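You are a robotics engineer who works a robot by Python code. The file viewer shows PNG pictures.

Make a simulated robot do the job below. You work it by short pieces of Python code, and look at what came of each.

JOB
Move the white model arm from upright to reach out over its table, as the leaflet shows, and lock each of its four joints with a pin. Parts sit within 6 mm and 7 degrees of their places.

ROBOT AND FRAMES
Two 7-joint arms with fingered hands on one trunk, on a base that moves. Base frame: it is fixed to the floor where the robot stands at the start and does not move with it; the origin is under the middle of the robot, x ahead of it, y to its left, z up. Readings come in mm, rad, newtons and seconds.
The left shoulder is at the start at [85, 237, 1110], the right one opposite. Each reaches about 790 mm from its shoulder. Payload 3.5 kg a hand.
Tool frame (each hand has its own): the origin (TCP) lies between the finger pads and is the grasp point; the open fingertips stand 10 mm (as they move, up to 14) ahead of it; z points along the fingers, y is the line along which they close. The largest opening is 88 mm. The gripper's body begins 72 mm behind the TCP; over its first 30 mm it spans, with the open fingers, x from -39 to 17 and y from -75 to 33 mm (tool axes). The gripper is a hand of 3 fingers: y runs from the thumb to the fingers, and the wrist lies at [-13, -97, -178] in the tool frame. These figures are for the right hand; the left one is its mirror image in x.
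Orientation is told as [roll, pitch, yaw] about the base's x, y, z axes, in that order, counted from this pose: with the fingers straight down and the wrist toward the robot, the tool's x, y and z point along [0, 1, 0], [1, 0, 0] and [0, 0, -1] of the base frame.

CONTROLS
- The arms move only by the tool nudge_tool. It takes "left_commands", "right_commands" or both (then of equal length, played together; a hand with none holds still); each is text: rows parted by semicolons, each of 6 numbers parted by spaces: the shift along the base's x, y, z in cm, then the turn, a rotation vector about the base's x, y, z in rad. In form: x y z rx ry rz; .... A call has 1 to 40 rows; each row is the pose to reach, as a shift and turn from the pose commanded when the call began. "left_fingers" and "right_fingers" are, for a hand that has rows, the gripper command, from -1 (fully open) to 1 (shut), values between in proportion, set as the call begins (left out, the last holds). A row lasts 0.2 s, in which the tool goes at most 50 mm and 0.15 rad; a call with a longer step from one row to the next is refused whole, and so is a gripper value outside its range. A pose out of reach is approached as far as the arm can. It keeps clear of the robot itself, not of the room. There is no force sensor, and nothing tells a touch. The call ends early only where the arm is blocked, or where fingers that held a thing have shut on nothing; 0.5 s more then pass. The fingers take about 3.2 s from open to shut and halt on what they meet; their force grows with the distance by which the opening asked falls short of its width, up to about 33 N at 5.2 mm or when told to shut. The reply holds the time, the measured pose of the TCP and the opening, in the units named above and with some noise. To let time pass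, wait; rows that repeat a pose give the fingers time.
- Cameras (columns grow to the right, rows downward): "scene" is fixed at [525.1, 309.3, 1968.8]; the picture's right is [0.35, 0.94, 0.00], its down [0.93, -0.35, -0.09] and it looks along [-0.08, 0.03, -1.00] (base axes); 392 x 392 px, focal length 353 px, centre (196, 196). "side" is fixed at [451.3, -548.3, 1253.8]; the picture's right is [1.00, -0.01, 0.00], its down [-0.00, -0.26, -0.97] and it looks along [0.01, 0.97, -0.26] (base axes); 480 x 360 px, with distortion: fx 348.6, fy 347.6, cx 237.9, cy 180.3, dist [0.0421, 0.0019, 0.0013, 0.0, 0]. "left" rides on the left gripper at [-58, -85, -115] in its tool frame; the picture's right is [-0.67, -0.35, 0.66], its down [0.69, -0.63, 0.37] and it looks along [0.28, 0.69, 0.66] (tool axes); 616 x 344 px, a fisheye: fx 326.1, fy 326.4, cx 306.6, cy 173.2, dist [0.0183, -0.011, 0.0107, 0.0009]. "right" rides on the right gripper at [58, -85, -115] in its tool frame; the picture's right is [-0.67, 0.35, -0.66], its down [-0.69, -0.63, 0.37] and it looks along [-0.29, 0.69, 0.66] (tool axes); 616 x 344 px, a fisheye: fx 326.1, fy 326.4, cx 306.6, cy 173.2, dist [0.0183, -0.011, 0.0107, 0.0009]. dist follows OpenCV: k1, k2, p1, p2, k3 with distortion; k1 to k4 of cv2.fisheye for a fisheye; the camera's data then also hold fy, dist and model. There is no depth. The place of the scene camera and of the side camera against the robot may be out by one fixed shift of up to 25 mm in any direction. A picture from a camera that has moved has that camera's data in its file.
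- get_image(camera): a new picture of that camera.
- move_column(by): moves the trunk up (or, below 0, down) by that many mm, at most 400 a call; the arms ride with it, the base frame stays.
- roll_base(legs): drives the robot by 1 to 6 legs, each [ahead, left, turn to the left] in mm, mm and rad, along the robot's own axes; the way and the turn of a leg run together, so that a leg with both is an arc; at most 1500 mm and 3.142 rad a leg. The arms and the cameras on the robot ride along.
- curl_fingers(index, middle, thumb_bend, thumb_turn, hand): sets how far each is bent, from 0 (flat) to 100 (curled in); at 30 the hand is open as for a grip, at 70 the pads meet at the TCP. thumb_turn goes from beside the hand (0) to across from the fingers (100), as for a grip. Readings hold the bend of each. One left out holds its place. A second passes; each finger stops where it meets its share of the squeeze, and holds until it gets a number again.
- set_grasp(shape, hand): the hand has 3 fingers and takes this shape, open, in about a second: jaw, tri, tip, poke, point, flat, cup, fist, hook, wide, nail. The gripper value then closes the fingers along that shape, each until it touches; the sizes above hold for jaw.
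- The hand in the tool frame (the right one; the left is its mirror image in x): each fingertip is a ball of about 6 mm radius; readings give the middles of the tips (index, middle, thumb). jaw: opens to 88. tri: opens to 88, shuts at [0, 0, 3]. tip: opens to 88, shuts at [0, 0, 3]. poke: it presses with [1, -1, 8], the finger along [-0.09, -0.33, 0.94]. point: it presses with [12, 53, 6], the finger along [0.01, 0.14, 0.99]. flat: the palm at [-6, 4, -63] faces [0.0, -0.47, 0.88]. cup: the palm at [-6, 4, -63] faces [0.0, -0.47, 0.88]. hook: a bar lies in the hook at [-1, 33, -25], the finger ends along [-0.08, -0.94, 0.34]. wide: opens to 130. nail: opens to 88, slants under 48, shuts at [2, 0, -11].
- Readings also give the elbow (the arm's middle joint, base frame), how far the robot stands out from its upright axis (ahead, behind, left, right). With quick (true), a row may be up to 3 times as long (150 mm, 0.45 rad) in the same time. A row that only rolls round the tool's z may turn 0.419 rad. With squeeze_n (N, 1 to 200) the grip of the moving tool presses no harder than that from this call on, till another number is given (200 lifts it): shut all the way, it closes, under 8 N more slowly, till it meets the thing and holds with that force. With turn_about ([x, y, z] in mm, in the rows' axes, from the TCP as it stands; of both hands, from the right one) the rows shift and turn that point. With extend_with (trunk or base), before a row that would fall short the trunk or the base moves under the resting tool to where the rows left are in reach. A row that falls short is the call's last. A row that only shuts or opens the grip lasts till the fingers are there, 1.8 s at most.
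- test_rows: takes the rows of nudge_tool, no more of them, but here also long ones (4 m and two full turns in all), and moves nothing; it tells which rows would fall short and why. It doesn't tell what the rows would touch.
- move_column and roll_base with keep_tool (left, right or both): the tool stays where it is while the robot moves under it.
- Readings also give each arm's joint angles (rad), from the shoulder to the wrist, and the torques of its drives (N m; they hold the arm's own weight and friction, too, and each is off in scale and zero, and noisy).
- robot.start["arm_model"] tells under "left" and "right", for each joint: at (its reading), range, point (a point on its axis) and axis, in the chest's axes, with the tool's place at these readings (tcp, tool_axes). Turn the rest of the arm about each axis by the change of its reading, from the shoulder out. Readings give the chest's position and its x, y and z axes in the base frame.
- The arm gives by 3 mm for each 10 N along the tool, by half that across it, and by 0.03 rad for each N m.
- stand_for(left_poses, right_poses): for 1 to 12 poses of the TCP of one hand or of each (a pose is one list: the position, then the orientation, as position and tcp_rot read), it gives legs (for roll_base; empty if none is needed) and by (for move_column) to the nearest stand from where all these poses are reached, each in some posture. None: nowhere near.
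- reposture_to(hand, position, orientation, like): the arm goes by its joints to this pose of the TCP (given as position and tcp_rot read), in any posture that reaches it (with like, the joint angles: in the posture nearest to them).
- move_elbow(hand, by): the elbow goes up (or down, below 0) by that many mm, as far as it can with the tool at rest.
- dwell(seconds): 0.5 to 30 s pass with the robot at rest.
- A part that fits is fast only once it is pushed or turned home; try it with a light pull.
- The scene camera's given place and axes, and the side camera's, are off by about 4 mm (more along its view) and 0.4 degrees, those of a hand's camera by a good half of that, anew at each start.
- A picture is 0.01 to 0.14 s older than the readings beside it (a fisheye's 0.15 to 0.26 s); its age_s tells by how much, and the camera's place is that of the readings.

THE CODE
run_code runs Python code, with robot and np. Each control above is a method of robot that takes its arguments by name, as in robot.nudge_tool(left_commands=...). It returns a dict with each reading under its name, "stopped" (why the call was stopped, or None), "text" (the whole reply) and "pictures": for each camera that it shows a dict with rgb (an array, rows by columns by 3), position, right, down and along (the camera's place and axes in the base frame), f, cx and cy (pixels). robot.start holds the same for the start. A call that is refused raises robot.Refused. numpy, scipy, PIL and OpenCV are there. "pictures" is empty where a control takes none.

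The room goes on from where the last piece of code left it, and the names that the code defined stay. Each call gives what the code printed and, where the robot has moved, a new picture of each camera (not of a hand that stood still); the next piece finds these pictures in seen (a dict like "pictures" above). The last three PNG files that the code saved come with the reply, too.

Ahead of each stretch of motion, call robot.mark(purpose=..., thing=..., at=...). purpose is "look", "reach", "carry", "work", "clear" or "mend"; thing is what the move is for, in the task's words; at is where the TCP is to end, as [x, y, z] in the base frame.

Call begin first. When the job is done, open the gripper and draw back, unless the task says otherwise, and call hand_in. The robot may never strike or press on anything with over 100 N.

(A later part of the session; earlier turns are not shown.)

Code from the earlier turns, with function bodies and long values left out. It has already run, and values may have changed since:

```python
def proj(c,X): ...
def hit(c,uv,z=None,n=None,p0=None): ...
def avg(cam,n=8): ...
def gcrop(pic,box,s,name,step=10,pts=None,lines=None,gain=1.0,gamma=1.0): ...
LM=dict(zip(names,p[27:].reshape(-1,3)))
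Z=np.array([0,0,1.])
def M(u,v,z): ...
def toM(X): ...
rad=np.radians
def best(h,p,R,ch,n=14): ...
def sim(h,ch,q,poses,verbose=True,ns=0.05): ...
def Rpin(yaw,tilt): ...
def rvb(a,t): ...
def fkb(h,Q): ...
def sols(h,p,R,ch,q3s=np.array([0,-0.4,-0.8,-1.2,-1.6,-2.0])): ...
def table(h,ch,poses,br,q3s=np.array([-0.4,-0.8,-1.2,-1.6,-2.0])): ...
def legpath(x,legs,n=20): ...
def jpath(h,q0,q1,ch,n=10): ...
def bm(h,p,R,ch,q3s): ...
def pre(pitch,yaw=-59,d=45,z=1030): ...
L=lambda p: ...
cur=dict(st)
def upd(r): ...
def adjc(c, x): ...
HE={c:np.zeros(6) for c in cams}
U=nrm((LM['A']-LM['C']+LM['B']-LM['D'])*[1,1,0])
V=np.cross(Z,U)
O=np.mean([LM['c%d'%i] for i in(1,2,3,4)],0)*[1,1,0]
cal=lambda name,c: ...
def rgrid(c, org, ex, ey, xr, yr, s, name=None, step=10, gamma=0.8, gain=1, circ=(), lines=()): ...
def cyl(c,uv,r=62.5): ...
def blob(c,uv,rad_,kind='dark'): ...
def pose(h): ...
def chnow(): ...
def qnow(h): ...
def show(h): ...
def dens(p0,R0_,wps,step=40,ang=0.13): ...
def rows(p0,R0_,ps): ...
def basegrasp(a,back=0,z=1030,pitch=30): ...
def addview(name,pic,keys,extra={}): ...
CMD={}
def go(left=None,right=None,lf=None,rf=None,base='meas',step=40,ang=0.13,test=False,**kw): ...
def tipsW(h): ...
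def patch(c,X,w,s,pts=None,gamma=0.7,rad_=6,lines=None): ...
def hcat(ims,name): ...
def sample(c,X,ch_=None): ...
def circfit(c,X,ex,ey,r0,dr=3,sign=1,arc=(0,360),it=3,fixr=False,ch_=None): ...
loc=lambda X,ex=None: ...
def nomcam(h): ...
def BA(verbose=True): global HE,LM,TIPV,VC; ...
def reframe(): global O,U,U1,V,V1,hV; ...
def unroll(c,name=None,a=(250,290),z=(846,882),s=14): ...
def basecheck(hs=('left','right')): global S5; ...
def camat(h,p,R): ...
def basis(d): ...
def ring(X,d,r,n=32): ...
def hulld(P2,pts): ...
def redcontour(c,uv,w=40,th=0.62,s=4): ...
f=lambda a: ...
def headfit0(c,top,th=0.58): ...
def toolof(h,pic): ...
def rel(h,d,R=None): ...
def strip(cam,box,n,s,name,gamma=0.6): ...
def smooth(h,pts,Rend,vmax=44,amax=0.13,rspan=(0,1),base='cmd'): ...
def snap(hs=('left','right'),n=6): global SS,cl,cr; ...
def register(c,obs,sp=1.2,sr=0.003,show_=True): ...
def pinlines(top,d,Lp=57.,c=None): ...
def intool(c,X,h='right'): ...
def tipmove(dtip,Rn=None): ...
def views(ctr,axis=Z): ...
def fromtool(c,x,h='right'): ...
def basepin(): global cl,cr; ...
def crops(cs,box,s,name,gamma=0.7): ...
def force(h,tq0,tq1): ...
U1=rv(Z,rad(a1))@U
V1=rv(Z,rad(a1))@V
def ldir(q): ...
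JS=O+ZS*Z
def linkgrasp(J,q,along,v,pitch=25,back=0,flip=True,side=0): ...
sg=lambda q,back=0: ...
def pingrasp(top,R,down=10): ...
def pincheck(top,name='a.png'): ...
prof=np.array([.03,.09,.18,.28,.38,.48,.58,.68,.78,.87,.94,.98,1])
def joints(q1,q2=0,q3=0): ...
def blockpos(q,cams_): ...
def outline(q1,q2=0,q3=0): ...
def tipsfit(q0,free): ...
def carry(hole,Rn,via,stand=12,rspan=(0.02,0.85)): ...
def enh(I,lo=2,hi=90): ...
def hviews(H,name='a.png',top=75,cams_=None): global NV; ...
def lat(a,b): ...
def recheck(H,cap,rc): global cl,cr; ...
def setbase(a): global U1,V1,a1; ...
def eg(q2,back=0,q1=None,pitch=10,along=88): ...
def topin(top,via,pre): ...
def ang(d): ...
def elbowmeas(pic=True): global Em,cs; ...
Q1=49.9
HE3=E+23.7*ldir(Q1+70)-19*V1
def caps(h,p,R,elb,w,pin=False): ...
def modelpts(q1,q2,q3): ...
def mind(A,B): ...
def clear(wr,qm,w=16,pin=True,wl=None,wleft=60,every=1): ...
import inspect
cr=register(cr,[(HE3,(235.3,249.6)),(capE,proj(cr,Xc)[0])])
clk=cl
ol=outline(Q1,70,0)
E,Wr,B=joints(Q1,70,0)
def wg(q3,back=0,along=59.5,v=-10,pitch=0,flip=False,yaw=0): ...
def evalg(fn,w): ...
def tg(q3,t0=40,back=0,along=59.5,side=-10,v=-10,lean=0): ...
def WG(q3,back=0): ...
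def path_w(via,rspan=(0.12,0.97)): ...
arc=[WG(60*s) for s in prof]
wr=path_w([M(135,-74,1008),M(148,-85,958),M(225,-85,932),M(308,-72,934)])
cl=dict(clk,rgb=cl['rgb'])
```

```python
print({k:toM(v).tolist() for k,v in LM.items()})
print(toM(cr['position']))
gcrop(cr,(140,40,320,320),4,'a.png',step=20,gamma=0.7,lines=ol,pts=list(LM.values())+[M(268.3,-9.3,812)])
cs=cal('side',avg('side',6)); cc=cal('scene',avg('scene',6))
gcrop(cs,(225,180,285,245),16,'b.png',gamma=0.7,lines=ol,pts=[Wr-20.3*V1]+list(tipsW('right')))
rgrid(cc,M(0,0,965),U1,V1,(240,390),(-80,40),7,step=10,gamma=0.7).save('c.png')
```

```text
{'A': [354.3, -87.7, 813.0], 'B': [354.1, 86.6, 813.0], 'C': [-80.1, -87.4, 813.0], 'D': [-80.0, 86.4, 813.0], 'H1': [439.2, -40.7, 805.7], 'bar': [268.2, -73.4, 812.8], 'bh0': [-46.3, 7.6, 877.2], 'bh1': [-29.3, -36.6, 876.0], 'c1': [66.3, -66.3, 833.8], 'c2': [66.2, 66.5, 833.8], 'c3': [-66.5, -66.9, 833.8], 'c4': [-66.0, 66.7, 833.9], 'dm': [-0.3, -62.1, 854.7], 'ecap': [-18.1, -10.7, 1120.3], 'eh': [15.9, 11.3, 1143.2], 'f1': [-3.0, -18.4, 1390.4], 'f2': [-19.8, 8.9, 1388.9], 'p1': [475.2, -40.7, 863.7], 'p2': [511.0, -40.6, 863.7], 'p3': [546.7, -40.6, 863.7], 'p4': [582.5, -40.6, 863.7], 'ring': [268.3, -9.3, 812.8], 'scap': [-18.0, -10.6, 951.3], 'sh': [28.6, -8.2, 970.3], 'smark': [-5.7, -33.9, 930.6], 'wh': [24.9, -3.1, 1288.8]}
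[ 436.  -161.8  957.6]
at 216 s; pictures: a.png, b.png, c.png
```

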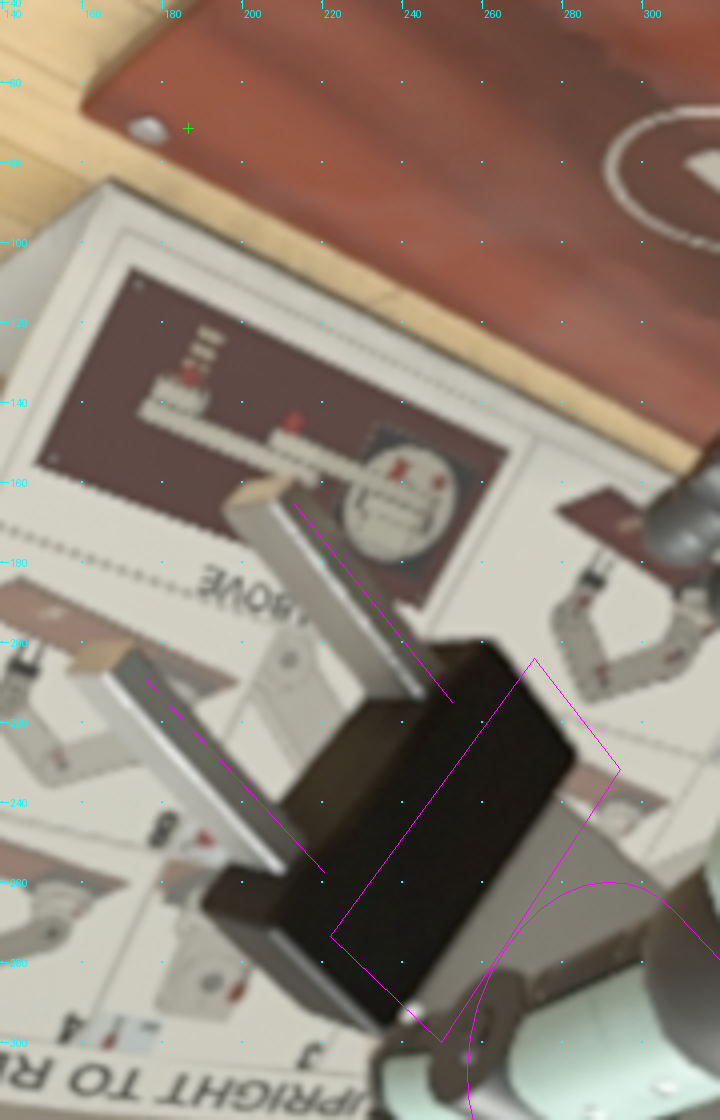

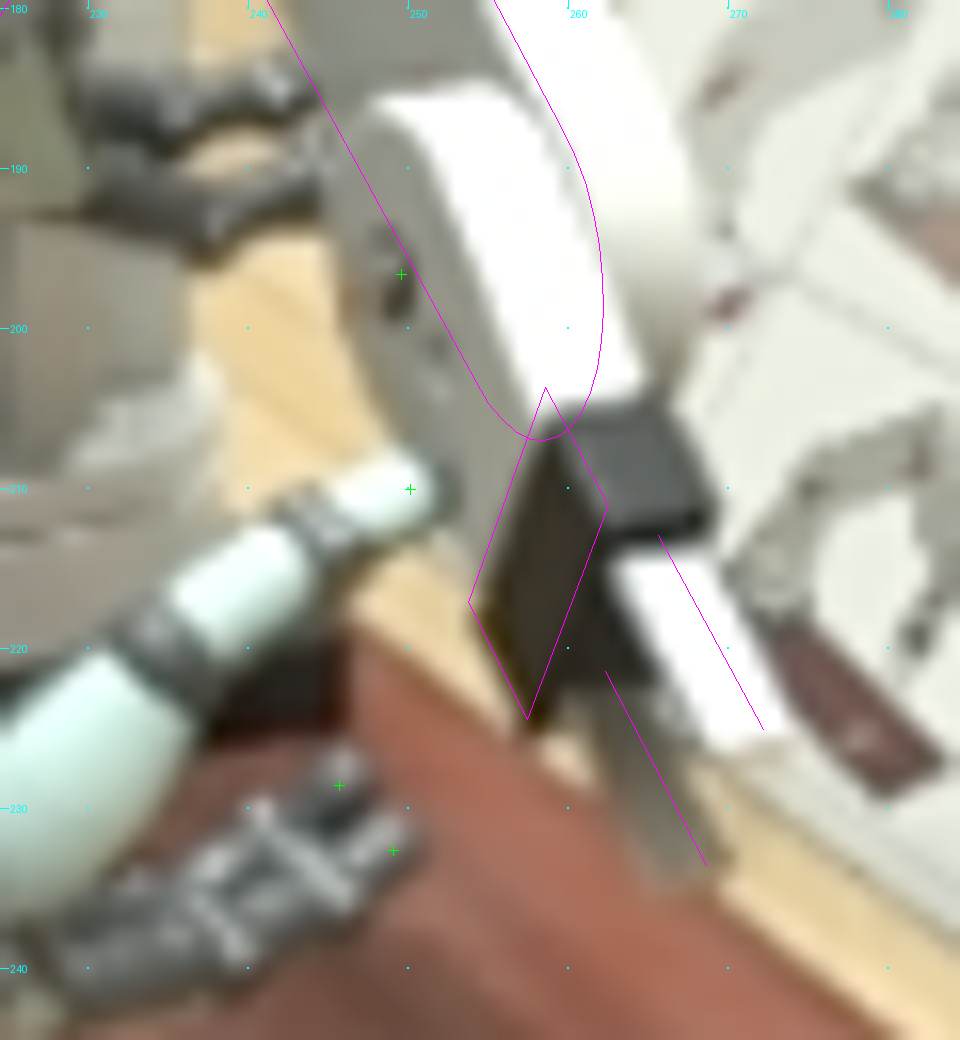

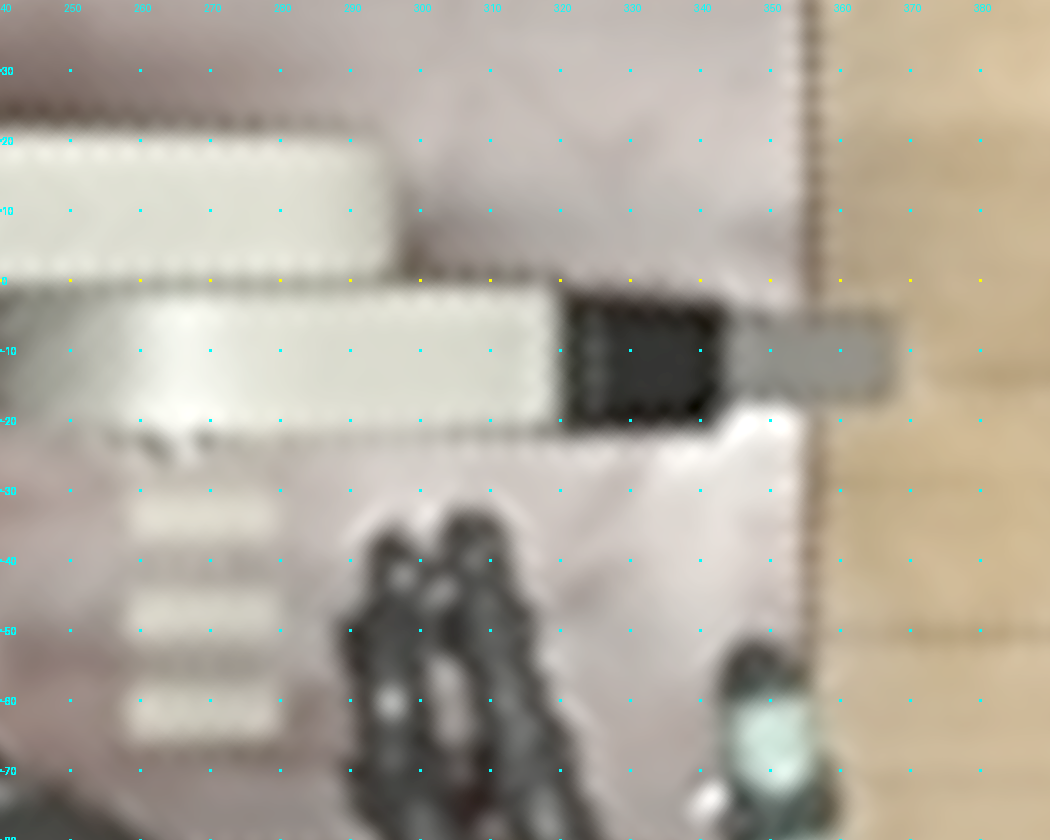

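```python
gcrop(cc,(140,185,200,250),16,'b.png',gamma=0.7,lines=ol,pts=[Wr-20.3*V1]+list(tipsW('right')))
gcrop(cr,(140,20,480,344),3,'a.png',step=20,gamma=0.7,lines=ol,pts=[LM['B'],LM['ring'],LM['bar'],JS-20.3*V1]+list(tipsW('right')))
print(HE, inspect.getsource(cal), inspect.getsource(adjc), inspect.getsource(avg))
raw=SS['right']; print(proj(raw,LM['B']),proj(cr,LM['B']))
p,R=pose('right'); c2=camat('right',p,R); print(proj(c2,LM['B']))
print(cur['robot x, y, heading'],cur['chest position'],cur['chest axes'])
```

```text
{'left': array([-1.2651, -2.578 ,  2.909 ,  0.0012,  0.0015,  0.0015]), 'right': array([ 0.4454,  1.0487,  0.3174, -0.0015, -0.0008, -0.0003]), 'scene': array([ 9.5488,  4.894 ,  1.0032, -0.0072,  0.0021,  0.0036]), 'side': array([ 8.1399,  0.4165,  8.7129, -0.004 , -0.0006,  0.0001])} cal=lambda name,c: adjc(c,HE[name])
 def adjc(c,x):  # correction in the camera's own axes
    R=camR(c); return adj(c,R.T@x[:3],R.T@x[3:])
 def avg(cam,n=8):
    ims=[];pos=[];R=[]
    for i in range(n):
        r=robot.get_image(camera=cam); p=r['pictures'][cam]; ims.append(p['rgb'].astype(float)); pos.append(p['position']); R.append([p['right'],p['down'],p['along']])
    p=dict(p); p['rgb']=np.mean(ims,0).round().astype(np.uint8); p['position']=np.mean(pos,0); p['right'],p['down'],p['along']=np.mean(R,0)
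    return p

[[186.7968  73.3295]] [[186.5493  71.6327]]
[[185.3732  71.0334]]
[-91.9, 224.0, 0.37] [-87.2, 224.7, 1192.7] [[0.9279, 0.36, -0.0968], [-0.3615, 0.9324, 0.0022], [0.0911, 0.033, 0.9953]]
at 216 s; pictures: b.png, a.png
```

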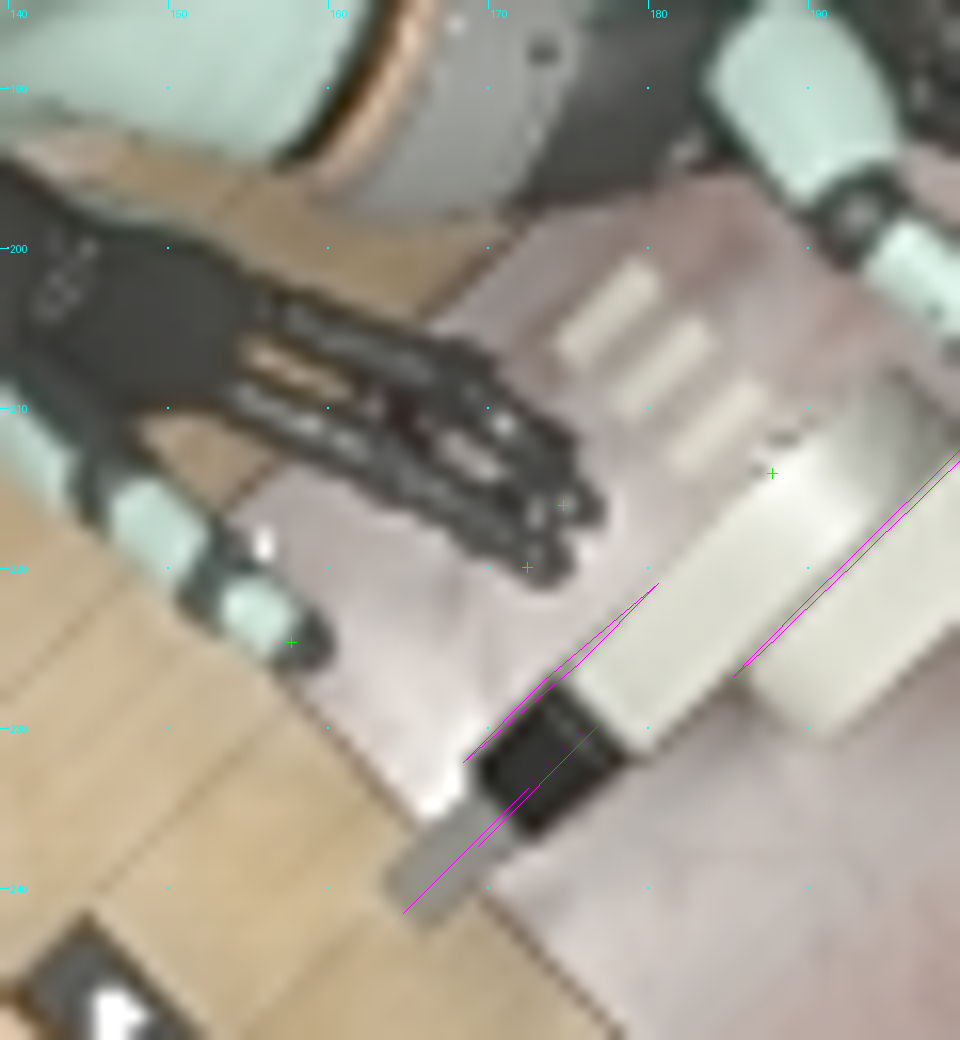

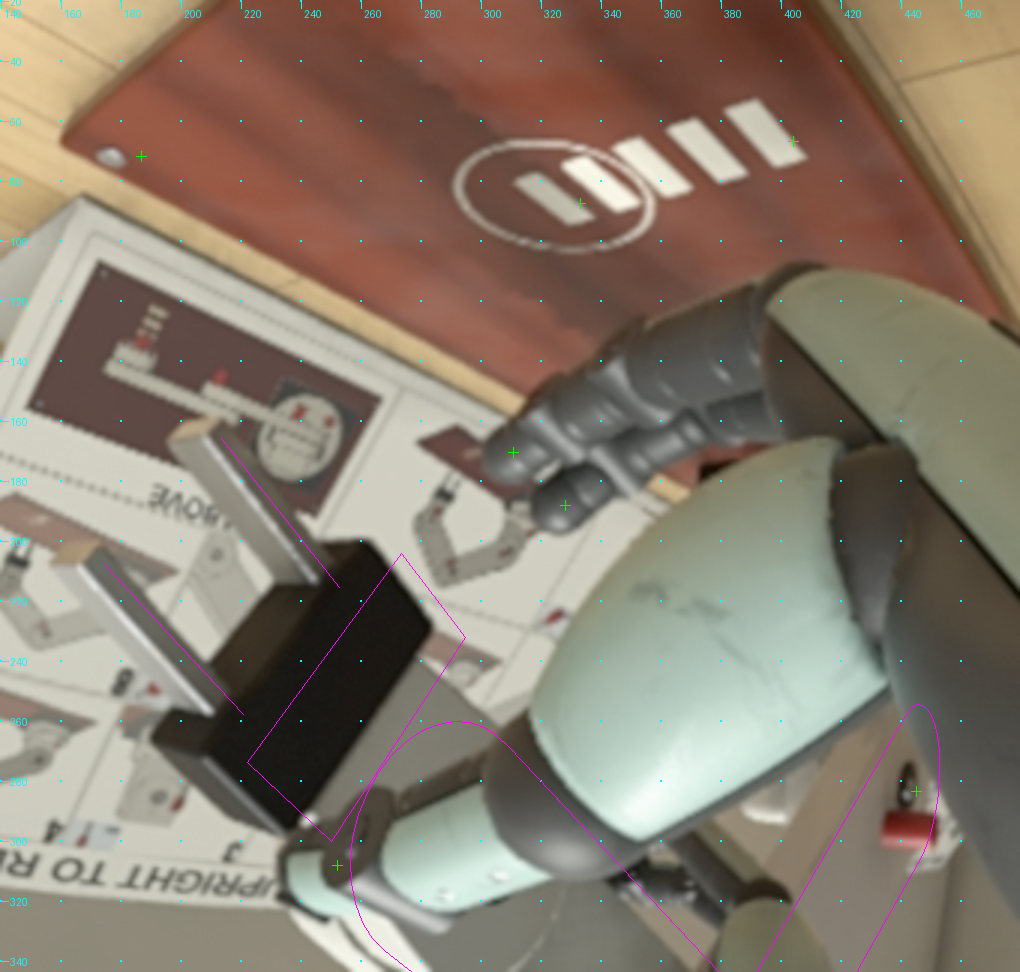

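```python
Xr,r,res=circfit(cr,hit(cr,(324,84),z=812.8),U,V,27,dr=5,sign=-1,arc=(0,200)); print(toM(Xr),r,res)
obs=[(LM['B'],(176.6,72.2)),(LM['ring'],proj(cr,Xr)[0]),(LM['bar'],(394.9,63.8)),(JS-20.3*V1,(441.8,281.3))]
cr2=register(cr,obs,sp=3,sr=0.008)
gcrop(cr2,(140,20,480,344),3,'a.png',step=20,gamma=0.7,lines=ol,pts=[o[0] for o in obs])
p,R=pose('right')
for X in (B-10*V1,Wr-10*V1):
    a=intool(cr2,X); print('tool',a.round(1),'by reading',(R.T@(X-p)).round(1),'by cmd',(CMD['right'][1].T@(X-CMD['right'][0])).round(1), 'shift of cmd',toM(O+CMD['right'][0]+CMD['right'][1]@a-X))
enh(rgrid(cr2,Wr-19*V1,ldir(Q1+70),ldir(Q1-20),(-40,125),(-45,45),7,step=10,gamma=0.6),2,98).save('b.png')
```

```text
[272.8  -3.1 812.8] 27.445503646603612 0.1313008593484266
reg [-4.8 -2.1 -2.9] [-5.8  5.9 13.7] [[0.1, 0.3], [0.1, -0.6], [-0.0, 0.2], [-0.2, 0.2]]
tool [ 0.9 -2.1 46.7] by reading [-2.   2.1 45.1] by cmd [-1.5  0.  45.4] shift of cmd [2.8 1.5 1.1]
tool [-56.9  -0.9  61.1] by reading [-59.7   2.4  59.8] by cmd [-59.2  -0.   59.8] shift of cmd [2.3 1.7 0.1]
at 216 s; pictures: a.png, b.png
```

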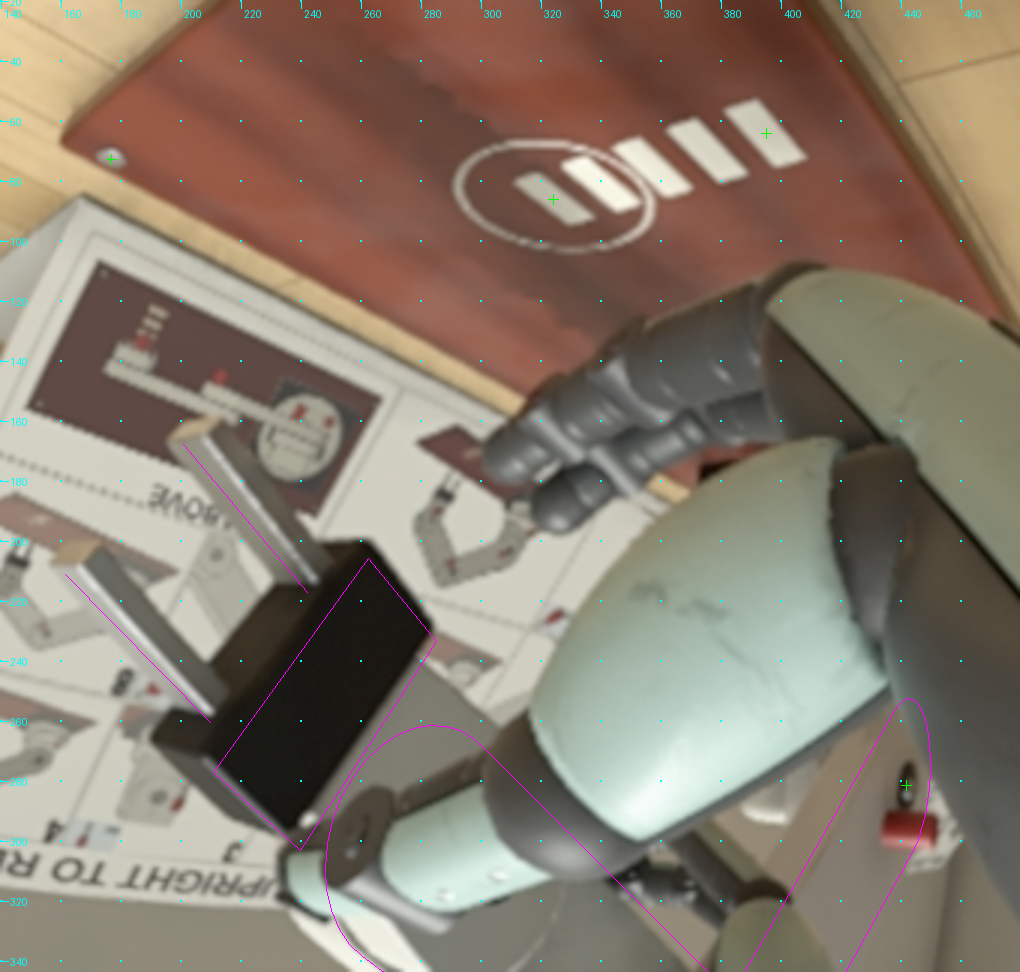

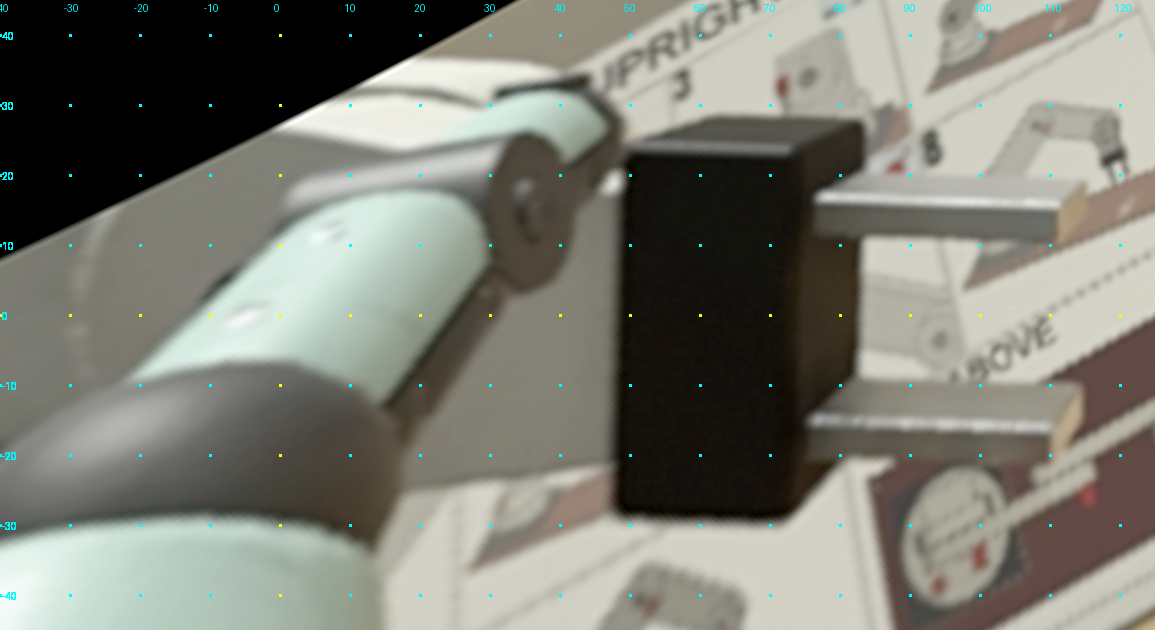

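```python
def WG(q3,back=0):
    p,R=wg(q3,back+3,along=62.3,v=-10,pitch=14-12*q3/60,flip=True,yaw=9); s=q3/60
    return p+(1.6-3.0*s)*U-1.1*Z,R
robot.mark(purpose='reach',thing='wrist link of the model arm',at=L(WG(0)[0]))
go(right=[WG(0,b) for b in(32,18,7,2,0)],base='cmd')
tqr0=np.array(cur['right_joint torques']); tql0=np.array(cur['left_joint torques'])
go(right=[CMD['right']],rf=1,base='cmd',squeeze_n=20)
print(force('right',tqr0,cur['right_joint torques']))
snap(n=4); cl=dict(clk,rgb=cl['rgb']); cs=cal('side',avg('side',5)); cc=cal('scene',avg('scene',5))
gcrop(cs,(225,180,285,245),12,'b.png',gamma=0.7,lines=ol)
gcrop(cr,(140,140,400,344),4,'a.png',step=20,gamma=0.6)
```

```text
t 217.4 stopped: None
right [324.2 -12.4 948.5] z [-0.139  0.957  0.255] y [-0.498  0.155 -0.853] open 70.9 q [1.103, 1.124, -1.541, 1.861, -0.387, -0.661, -0.438] elb [ 577. -356. 1141.]
   tips [[6.0, 41.0, 2.7], [-8.8, 41.5, 3.0], [-0.1, -41.9, 2.0]] bend [38.0, 38.0, 38.0, 98.0] tq [10.53, 5.85, 4.55, 1.27, -0.12, -0.32, -0.03]
   off target [0.5 0.5 0.9] [2.4 5.4 6.2] rows 5
["right joints allow a turn about the tool's z of: [0.349, -4.363]"]
t 219.3 stopped: None
right [324.2 -12.6 948.3] z [-0.14   0.958  0.253] y [-0.497  0.153 -0.854] open 46.8 q [1.107, 1.126, -1.543, 1.861, -0.384, -0.658, -0.44] elb [ 580. -355. 1142.]
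   tips [[5.1, 33.5, 2.6], [-8.9, 32.8, 3.0], [0.8, -28.9, 2.5]] bend [45.0, 46.0, 53.0, 100.0] tq [9.91, 5.71, 4.9, 1.5, -0.34, -0.52, 0.04]
   off target [0.4 0.3 0.7] [-0.2  4.2  6.8] rows 1
["right joints allow a turn about the tool's z of: [0.349, -4.363]"]
[ 0.8 -1.8  1.2]
at 219 s; pictures: scene, right, side, b.png, a.png
```

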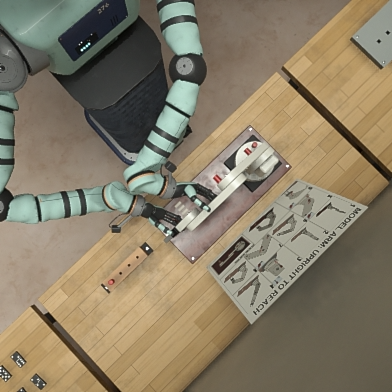

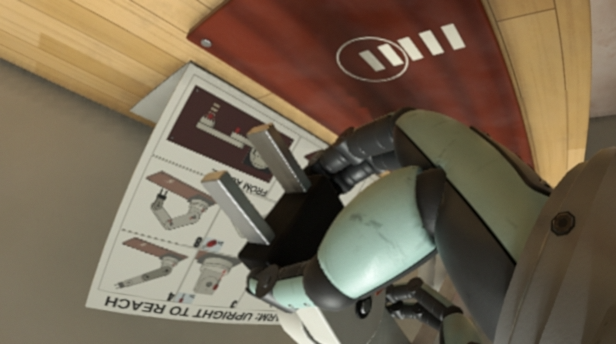

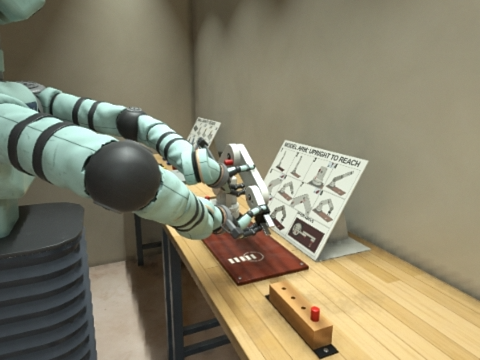

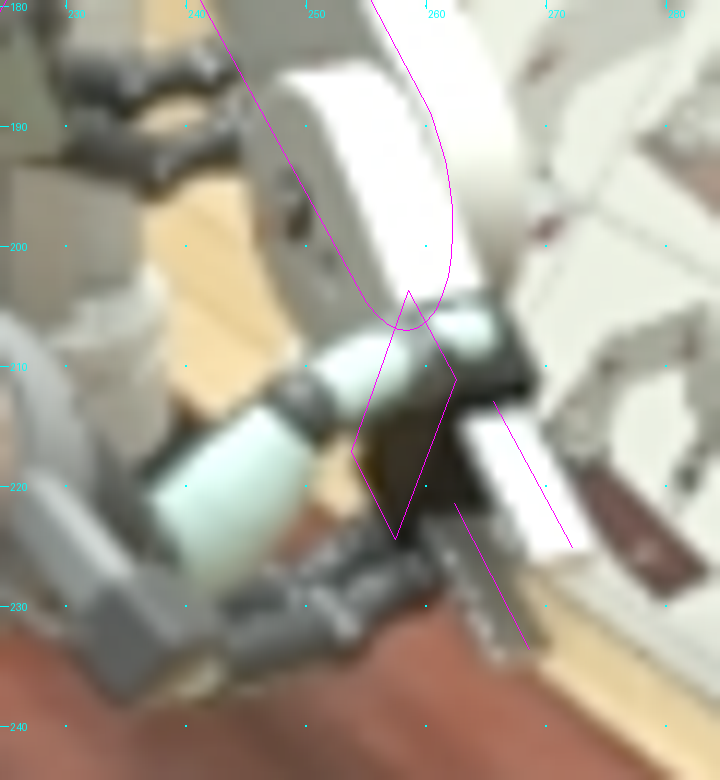

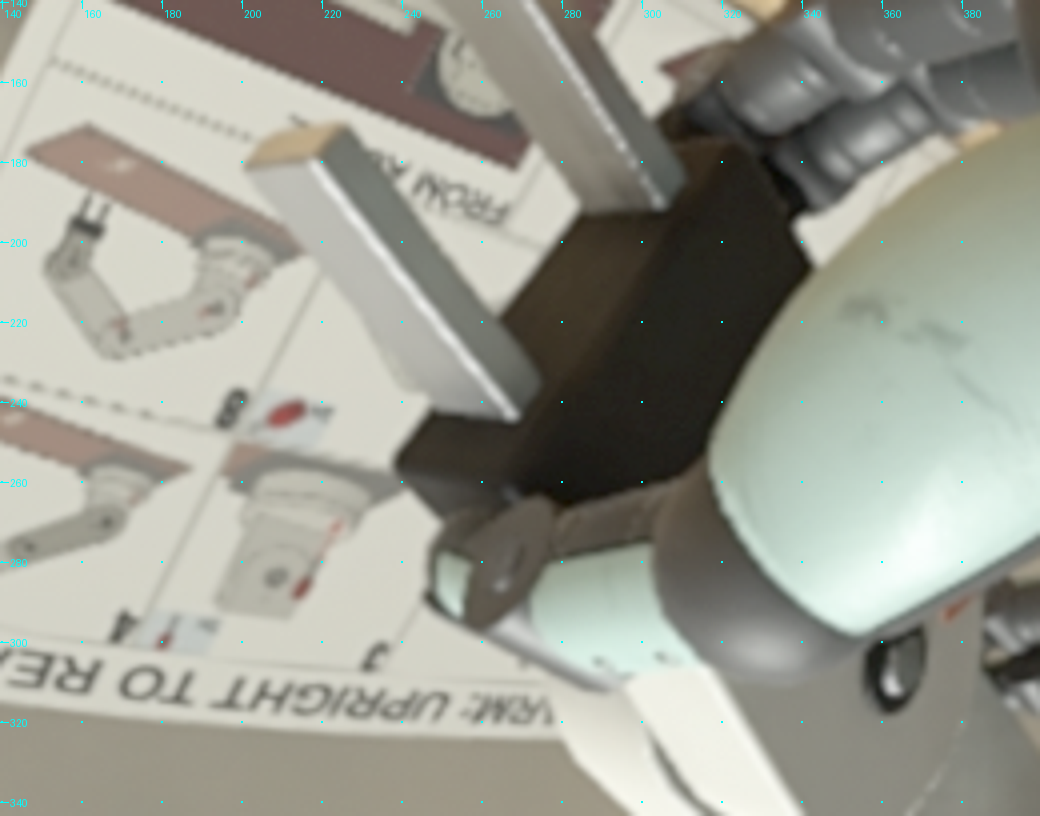

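```python
crW0=cr; clW0=cl
arc=[WG(59.5*s) for s in prof]
robot.mark(purpose='work',thing='wrist joint of the model arm',at=L(arc[-1][0]))
go(right=arc,base='cmd',ang=0.15)
print(force('right',tqr0,cur['right_joint torques']),force('left',tql0,cur['left_joint torques'])); show('left')
snap(n=5); cl=dict(clk,rgb=cl['rgb']); cs=cal('side',avg('side',5)); cc=cal('scene',avg('scene',5))
ol=outline(Q1,70,60)
gcrop(cs,(225,180,285,260),12,'b.png',gamma=0.7,lines=ol)
gcrop(cr,(140,60,460,344),4,'a.png',step=20,gamma=0.6,lines=ol,pts=[Wr-20.3*V1])
```

```text
t 222.1 stopped: None
right [267.3 -12.9 916.1] z [0.152 0.987 0.042] y [-0.988  0.153 -0.011] open 46.4 q [0.602, 0.764, -0.96, 1.677, -1.093, -0.504, 0.63] elb [ 531. -406. 1000.]
   tips [[5.8, 31.8, 3.5], [-9.3, 31.9, 2.9], [0.6, -29.3, 3.3]] bend [46.0, 46.0, 53.0, 99.0] tq [11.17, 4.04, 5.7, 5.32, -0.58, -0.87, -0.04]
   off target [ 0.8  0.  -0.9] [ 3.8 -1.3  3.7] rows 13
["right joints allow a turn about the tool's z of: [1.745, -0.698]"]
[-0.2 -8.   6.2] [ 1.2  1.1 -2.7]
left [ 204.1    6.4 1018.1] z [-0.151  0.984  0.095] y [-0.515  0.004 -0.857] open 46.4 q [1.62, -0.101, -1.524, 0.862, 1.206, -2.049, -1.133] elb [  33. -269. 1154.]
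   tips [[-4.6, 34.8, 3.4], [10.1, 35.2, 4.2], [0.8, -34.1, 1.7]] bend [43.0, 43.0, 55.0, 100.0] tq [13.98, 4.14, 3.55, -1.22, -0.96, -0.83, -0.12]
at 222 s; pictures: scene, right, side, b.png, a.png
```

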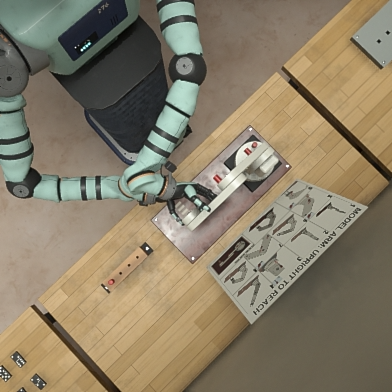

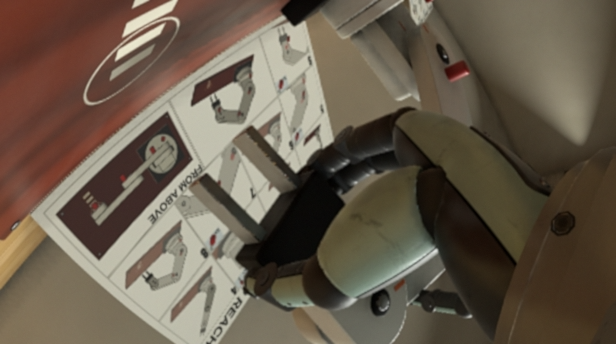

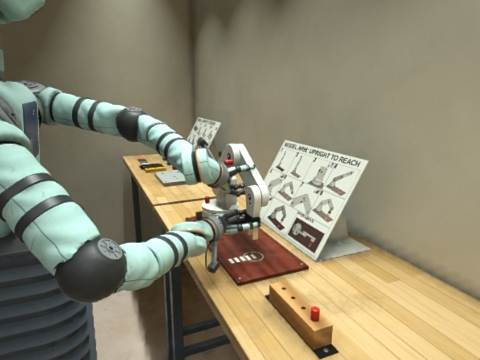

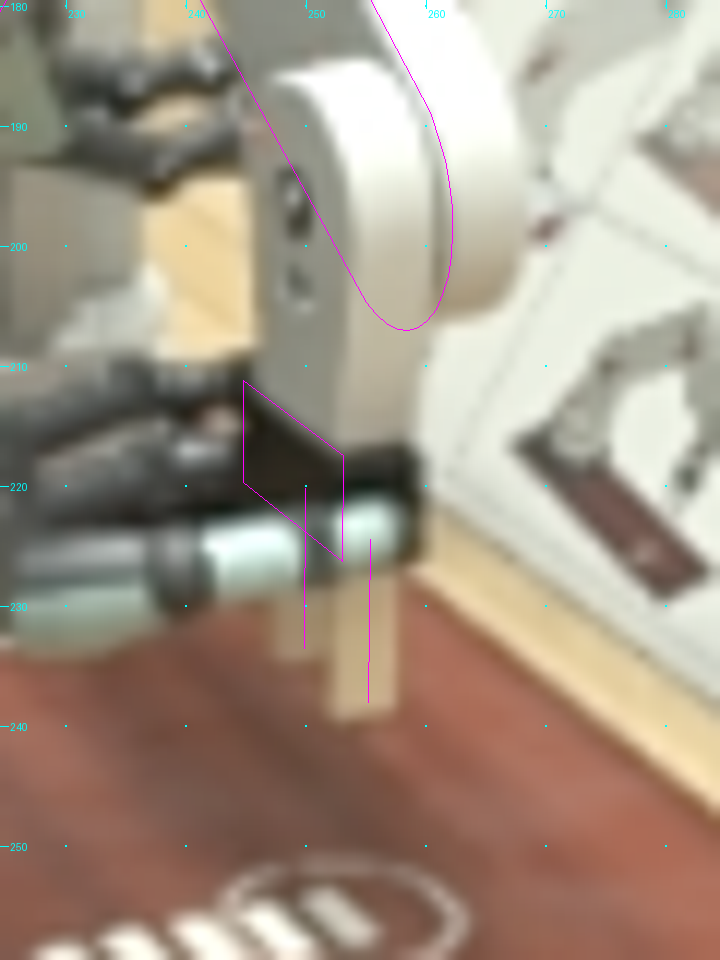

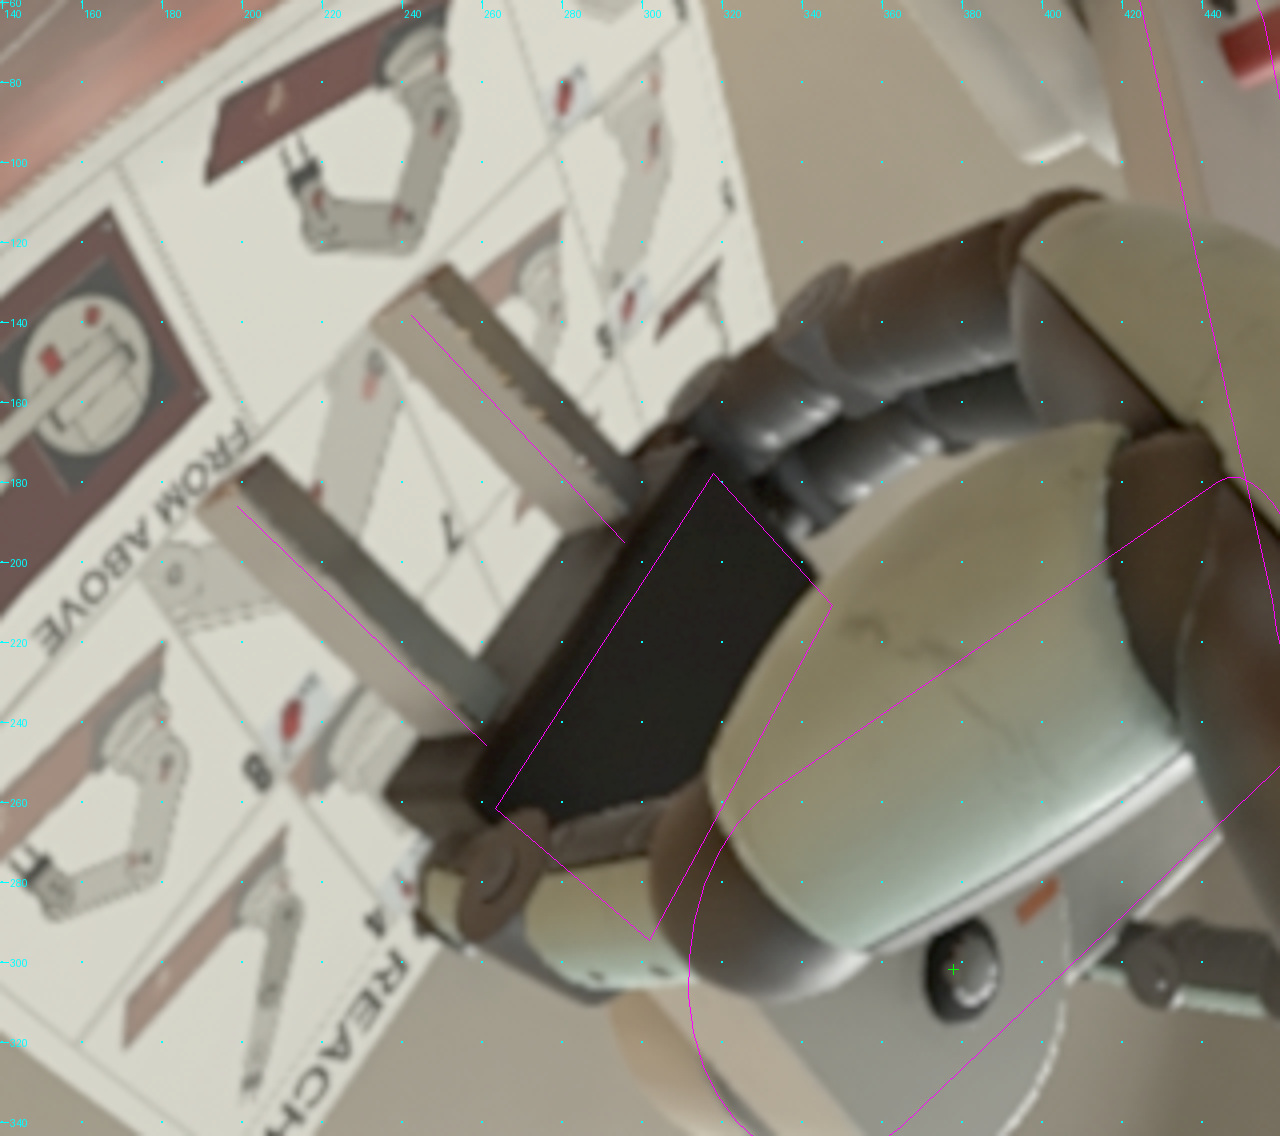

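```python
Xr,r,res=circfit(cr,hit(cr,(133,60),z=812.8),U,V,27.4,dr=5,sign=-1,arc=(-30,210)); print('ring',toM(Xr),r,res)
capW=Wr-20.3*V1; capS=JS-20.3*V1
Xw,r,res=circfit(cr,hit(cr,(380,302),n=V1,p0=capW),U1,Z,9.4,dr=3); print('wrist cap',toM(Xw),r,res); rW=r
Xs,r,res=circfit(cr,hit(cr,(443,54),n=V1,p0=capS),U1,Z,12.8,dr=5,fixr=True); print('sh cap',toM(Xs),r,res,proj(cr,Xs))
cr2=register(cr,[(LM['ring'],proj(cr,Xr)[0]),(capS,proj(cr,Xs)[0]),(capW,proj(cr,Xw)[0])],sp=2,sr=0.005)
mk=[(0,0),(-45*np.cos(rad(29.9)),45*np.sin(rad(29.9)))]
a=enh(rgrid(cr2,Wr-19*V1,U1,Z,(-50,45),(-120,40),7,step=10,gamma=0.6,lines=[mk,[(0,0),(0,-120)]]),2,98)
b=enh(rgrid(cr2,Wr-16.5*V1,U1,Z,(-50,45),(-120,40),7,step=10,gamma=0.6,lines=[[(0,0),(0,-120)]]),2,98)
hcat([a,b],'a.png')
crops([clW0,cl],(130,230,300,344),4,'b.png')
```

```text
ring [268.  -15.3 812.8] 27.37794684257303 0.23519791881552976
wrist cap [266.7 -20.3 981.9] 8.131190467969839 0.2795883519134459
sh cap [ -5.5 -20.3 955.4] 12.8 0.7084267839993839 [[442.6979  53.2795]]
reg [1.5 2.9 1.2] [  6.1   1.5 -12.1] [[-0.0, 0.1], [0.0, -0.1], [0.0, -0.0]]
at 222 s; pictures: a.png, b.png
```

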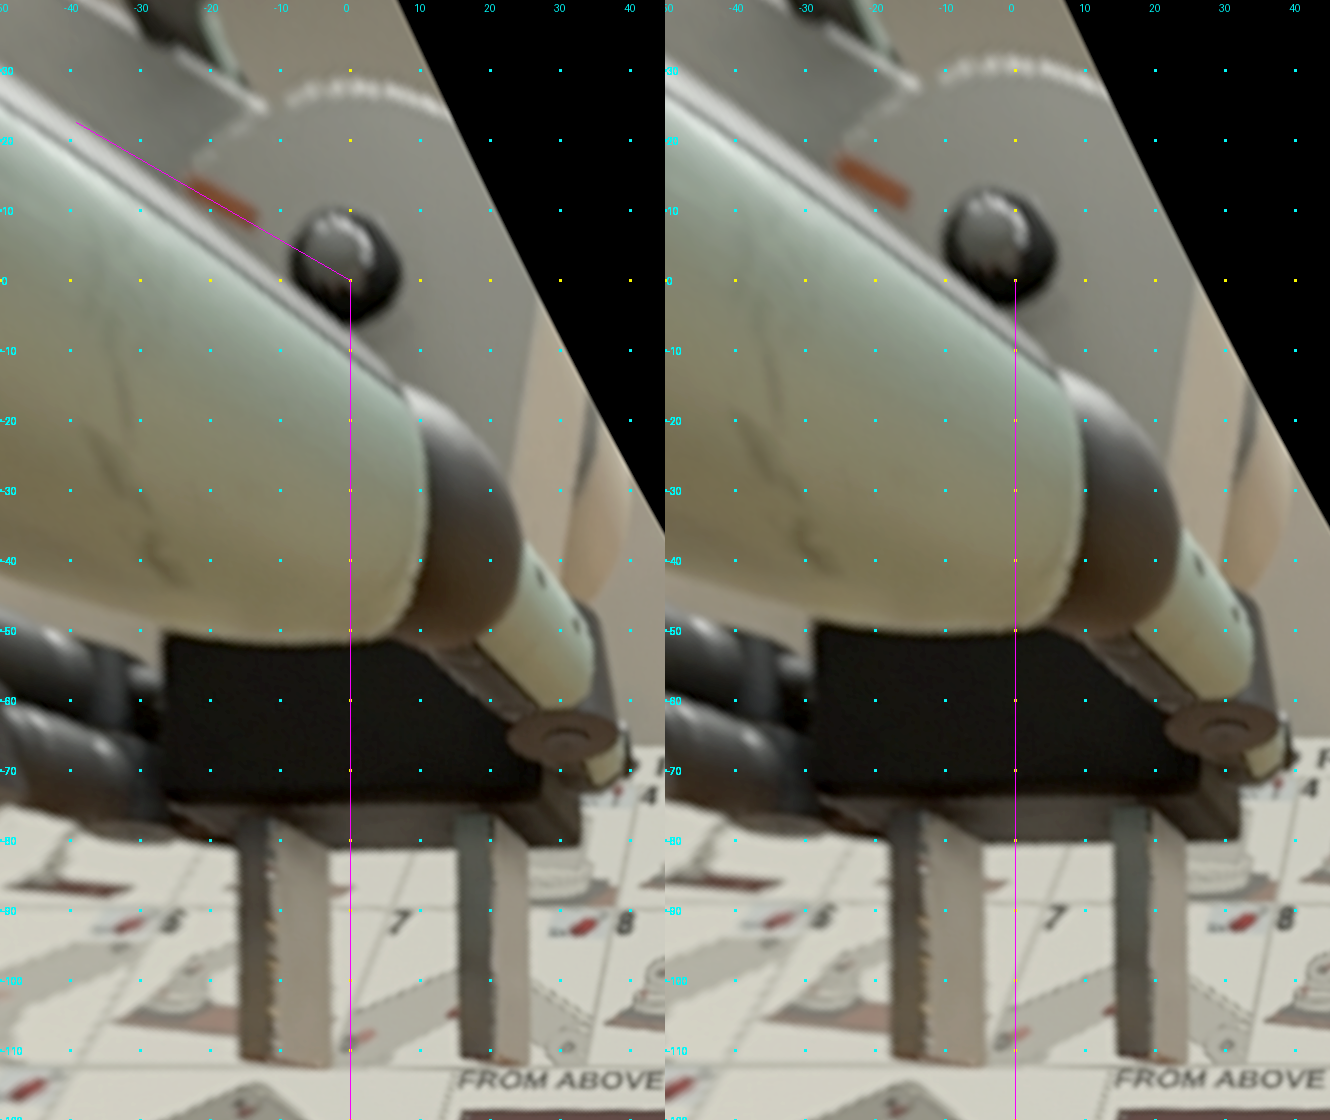

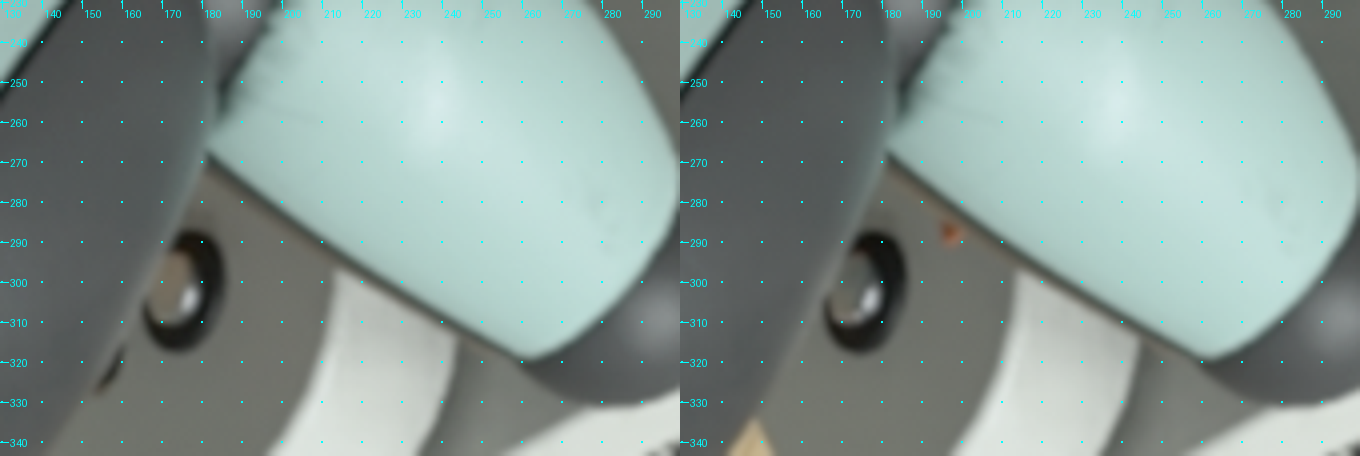

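```python
pre=[WG(59.5,b) for b in(0,0.3,1,3,10,22,36)]
wr=topin(LM['p4'],[M(315,-85,922),M(430,-85,925)],pre); print(len(wr))
clear(wr,(Q1,70,60),w=70,pin=False,every=2)
_=go(right=wr,base='cmd',ang=0.15,test=True)
```

```text
30
0 [266. -13. 917.] left (30, 3, 3) model (6, 4) bench 26 [ 0.6  0.8 -1.   1.7 -1.1 -0.5  0.6] 
2 [266. -14. 917.] left (30, 3, 3) model (6, 4) bench 26 [ 0.6  0.8 -1.   1.7 -1.1 -0.5  0.6] 
4 [265. -23. 917.] left (32, 3, 3) model (8, 2) bench 26 [ 0.6  0.8 -1.   1.7 -1.1 -0.5  0.6] 
6 [261. -48. 916.] left (38, 2, 3) model (24, 2) bench 25 [ 0.5  0.8 -1.   1.8 -1.  -0.6  0.5] 
8 [293. -77. 920.] left (47, 2, 7) model (39, 0) bench 96 [ 0.4  0.9 -0.9  1.9 -1.  -0.6  0.6] 
10 [332. -85. 923.] left (56, 3, 8) model (41, 2) bench 103 [ 0.4  1.  -0.9  2.  -0.7 -0.7  0.6] 
12 [368. -85. 924.] left (59, 7, 8) model (55, 0) bench 104 [ 0.4  1.  -0.8  2.1 -0.4 -0.8  0.6] 
14 [402. -85. 925.] left (65, 8, 9) model (77, 1) bench 102 [ 0.4  1.1 -0.7  2.1 -0.1 -0.9  0.7] 
16 [432. -85. 925.] left (74, 8, 9) model (97, 1) bench 101 [ 0.4  1.1 -0.6  2.1  0.2 -1.   0.7] 
18 [462. -79. 922.] left (82, 9, 9) model (124, 1) bench 99 [ 0.4  1.2 -0.6  2.   0.5 -1.   0.8] 
20 [492. -66. 915.] left (97, 10, 9) model (157, 1) bench 94 [ 0.5  1.2 -0.6  1.9  0.8 -1.   0.8] 
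22 [527. -51. 905.] left (113, 10, 9) model (197, 10) bench 87 [ 0.6  1.2 -0.6  1.7  1.1 -0.9  0.7] 
24 [567. -43. 891.] left (153, 10, 9) model (218, 10) bench 78 [ 0.7  1.2 -0.7  1.4  1.4 -1.   0.6] 
26 [582. -41. 873.] left (174, 10, 9) model (229, 10) bench 60 [ 0.7  1.2 -0.7  1.3  1.4 -0.9  0.5] 
28 [582. -41. 859.] left (179, 10, 9) model (229, 10) bench 46 [ 0.7  1.2 -0.7  1.3  1.4 -0.9  0.4] 
29 [582. -41. 857.] left (180, 10, 9) model (230, 10) bench 44 [ 0.7  1.1 -0.7  1.3  1.4 -0.9  0.4] 
30 rows: every row is in reach
right fingertips at the last pose, as now bent (base frame): [[630.0, 27.0, 853.0], [636.0, 14.0, 854.0], [576.0, -1.0, 854.0]]
at 222 s; pictures: scene, side
```

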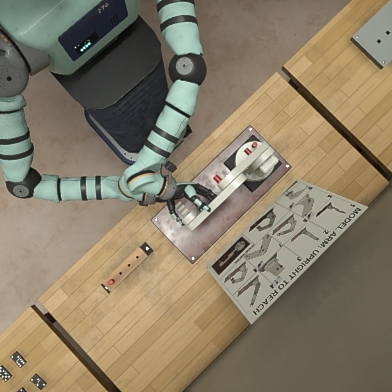

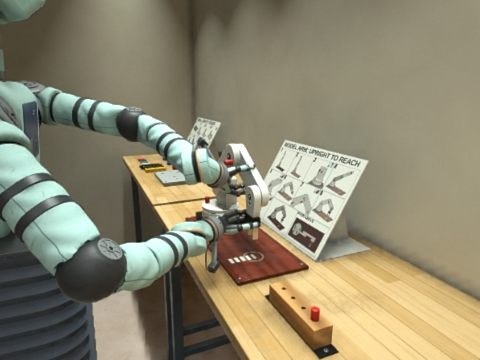

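```python
robot.mark(purpose='clear',thing='wrist link of the model arm',at=L(pre[-1][0]))
go(right=pre,rf=-0.6,base='cmd')
snap(n=5); cl=dict(clk,rgb=cl['rgb']); cs=cal('side',avg('side',5))
gcrop(cs,(225,180,285,260),10,'b.png',gamma=0.7,lines=ol)
gcrop(cr,(180,140,460,344),4,'a.png',step=20,gamma=0.6,lines=ol,pts=[capW])
```

```text
t 224.8 stopped: None
right [262.1 -47.9 915.9] z [0.154 0.987 0.035] y [-0.988  0.155 -0.007] open 70.6 q [0.532, 0.794, -0.967, 1.801, -1.011, -0.567, 0.543] elb [ 542. -422.  994.]
   tips [[4.8, 41.1, 4.4], [-8.5, 41.0, 3.2], [-0.2, -41.9, 1.5]] bend [38.0, 38.0, 38.0, 98.0] tq [7.36, 4.37, 3.99, 3.94, -0.23, -0.27, 0.08]
   off target [1.1 0.6 0.2] [-2.5  3.8  1.6] rows 7
["right joints allow a turn about the tool's z of: [1.92, -1.396]"]
at 225 s; pictures: scene, right, side, b.png, a.png
```

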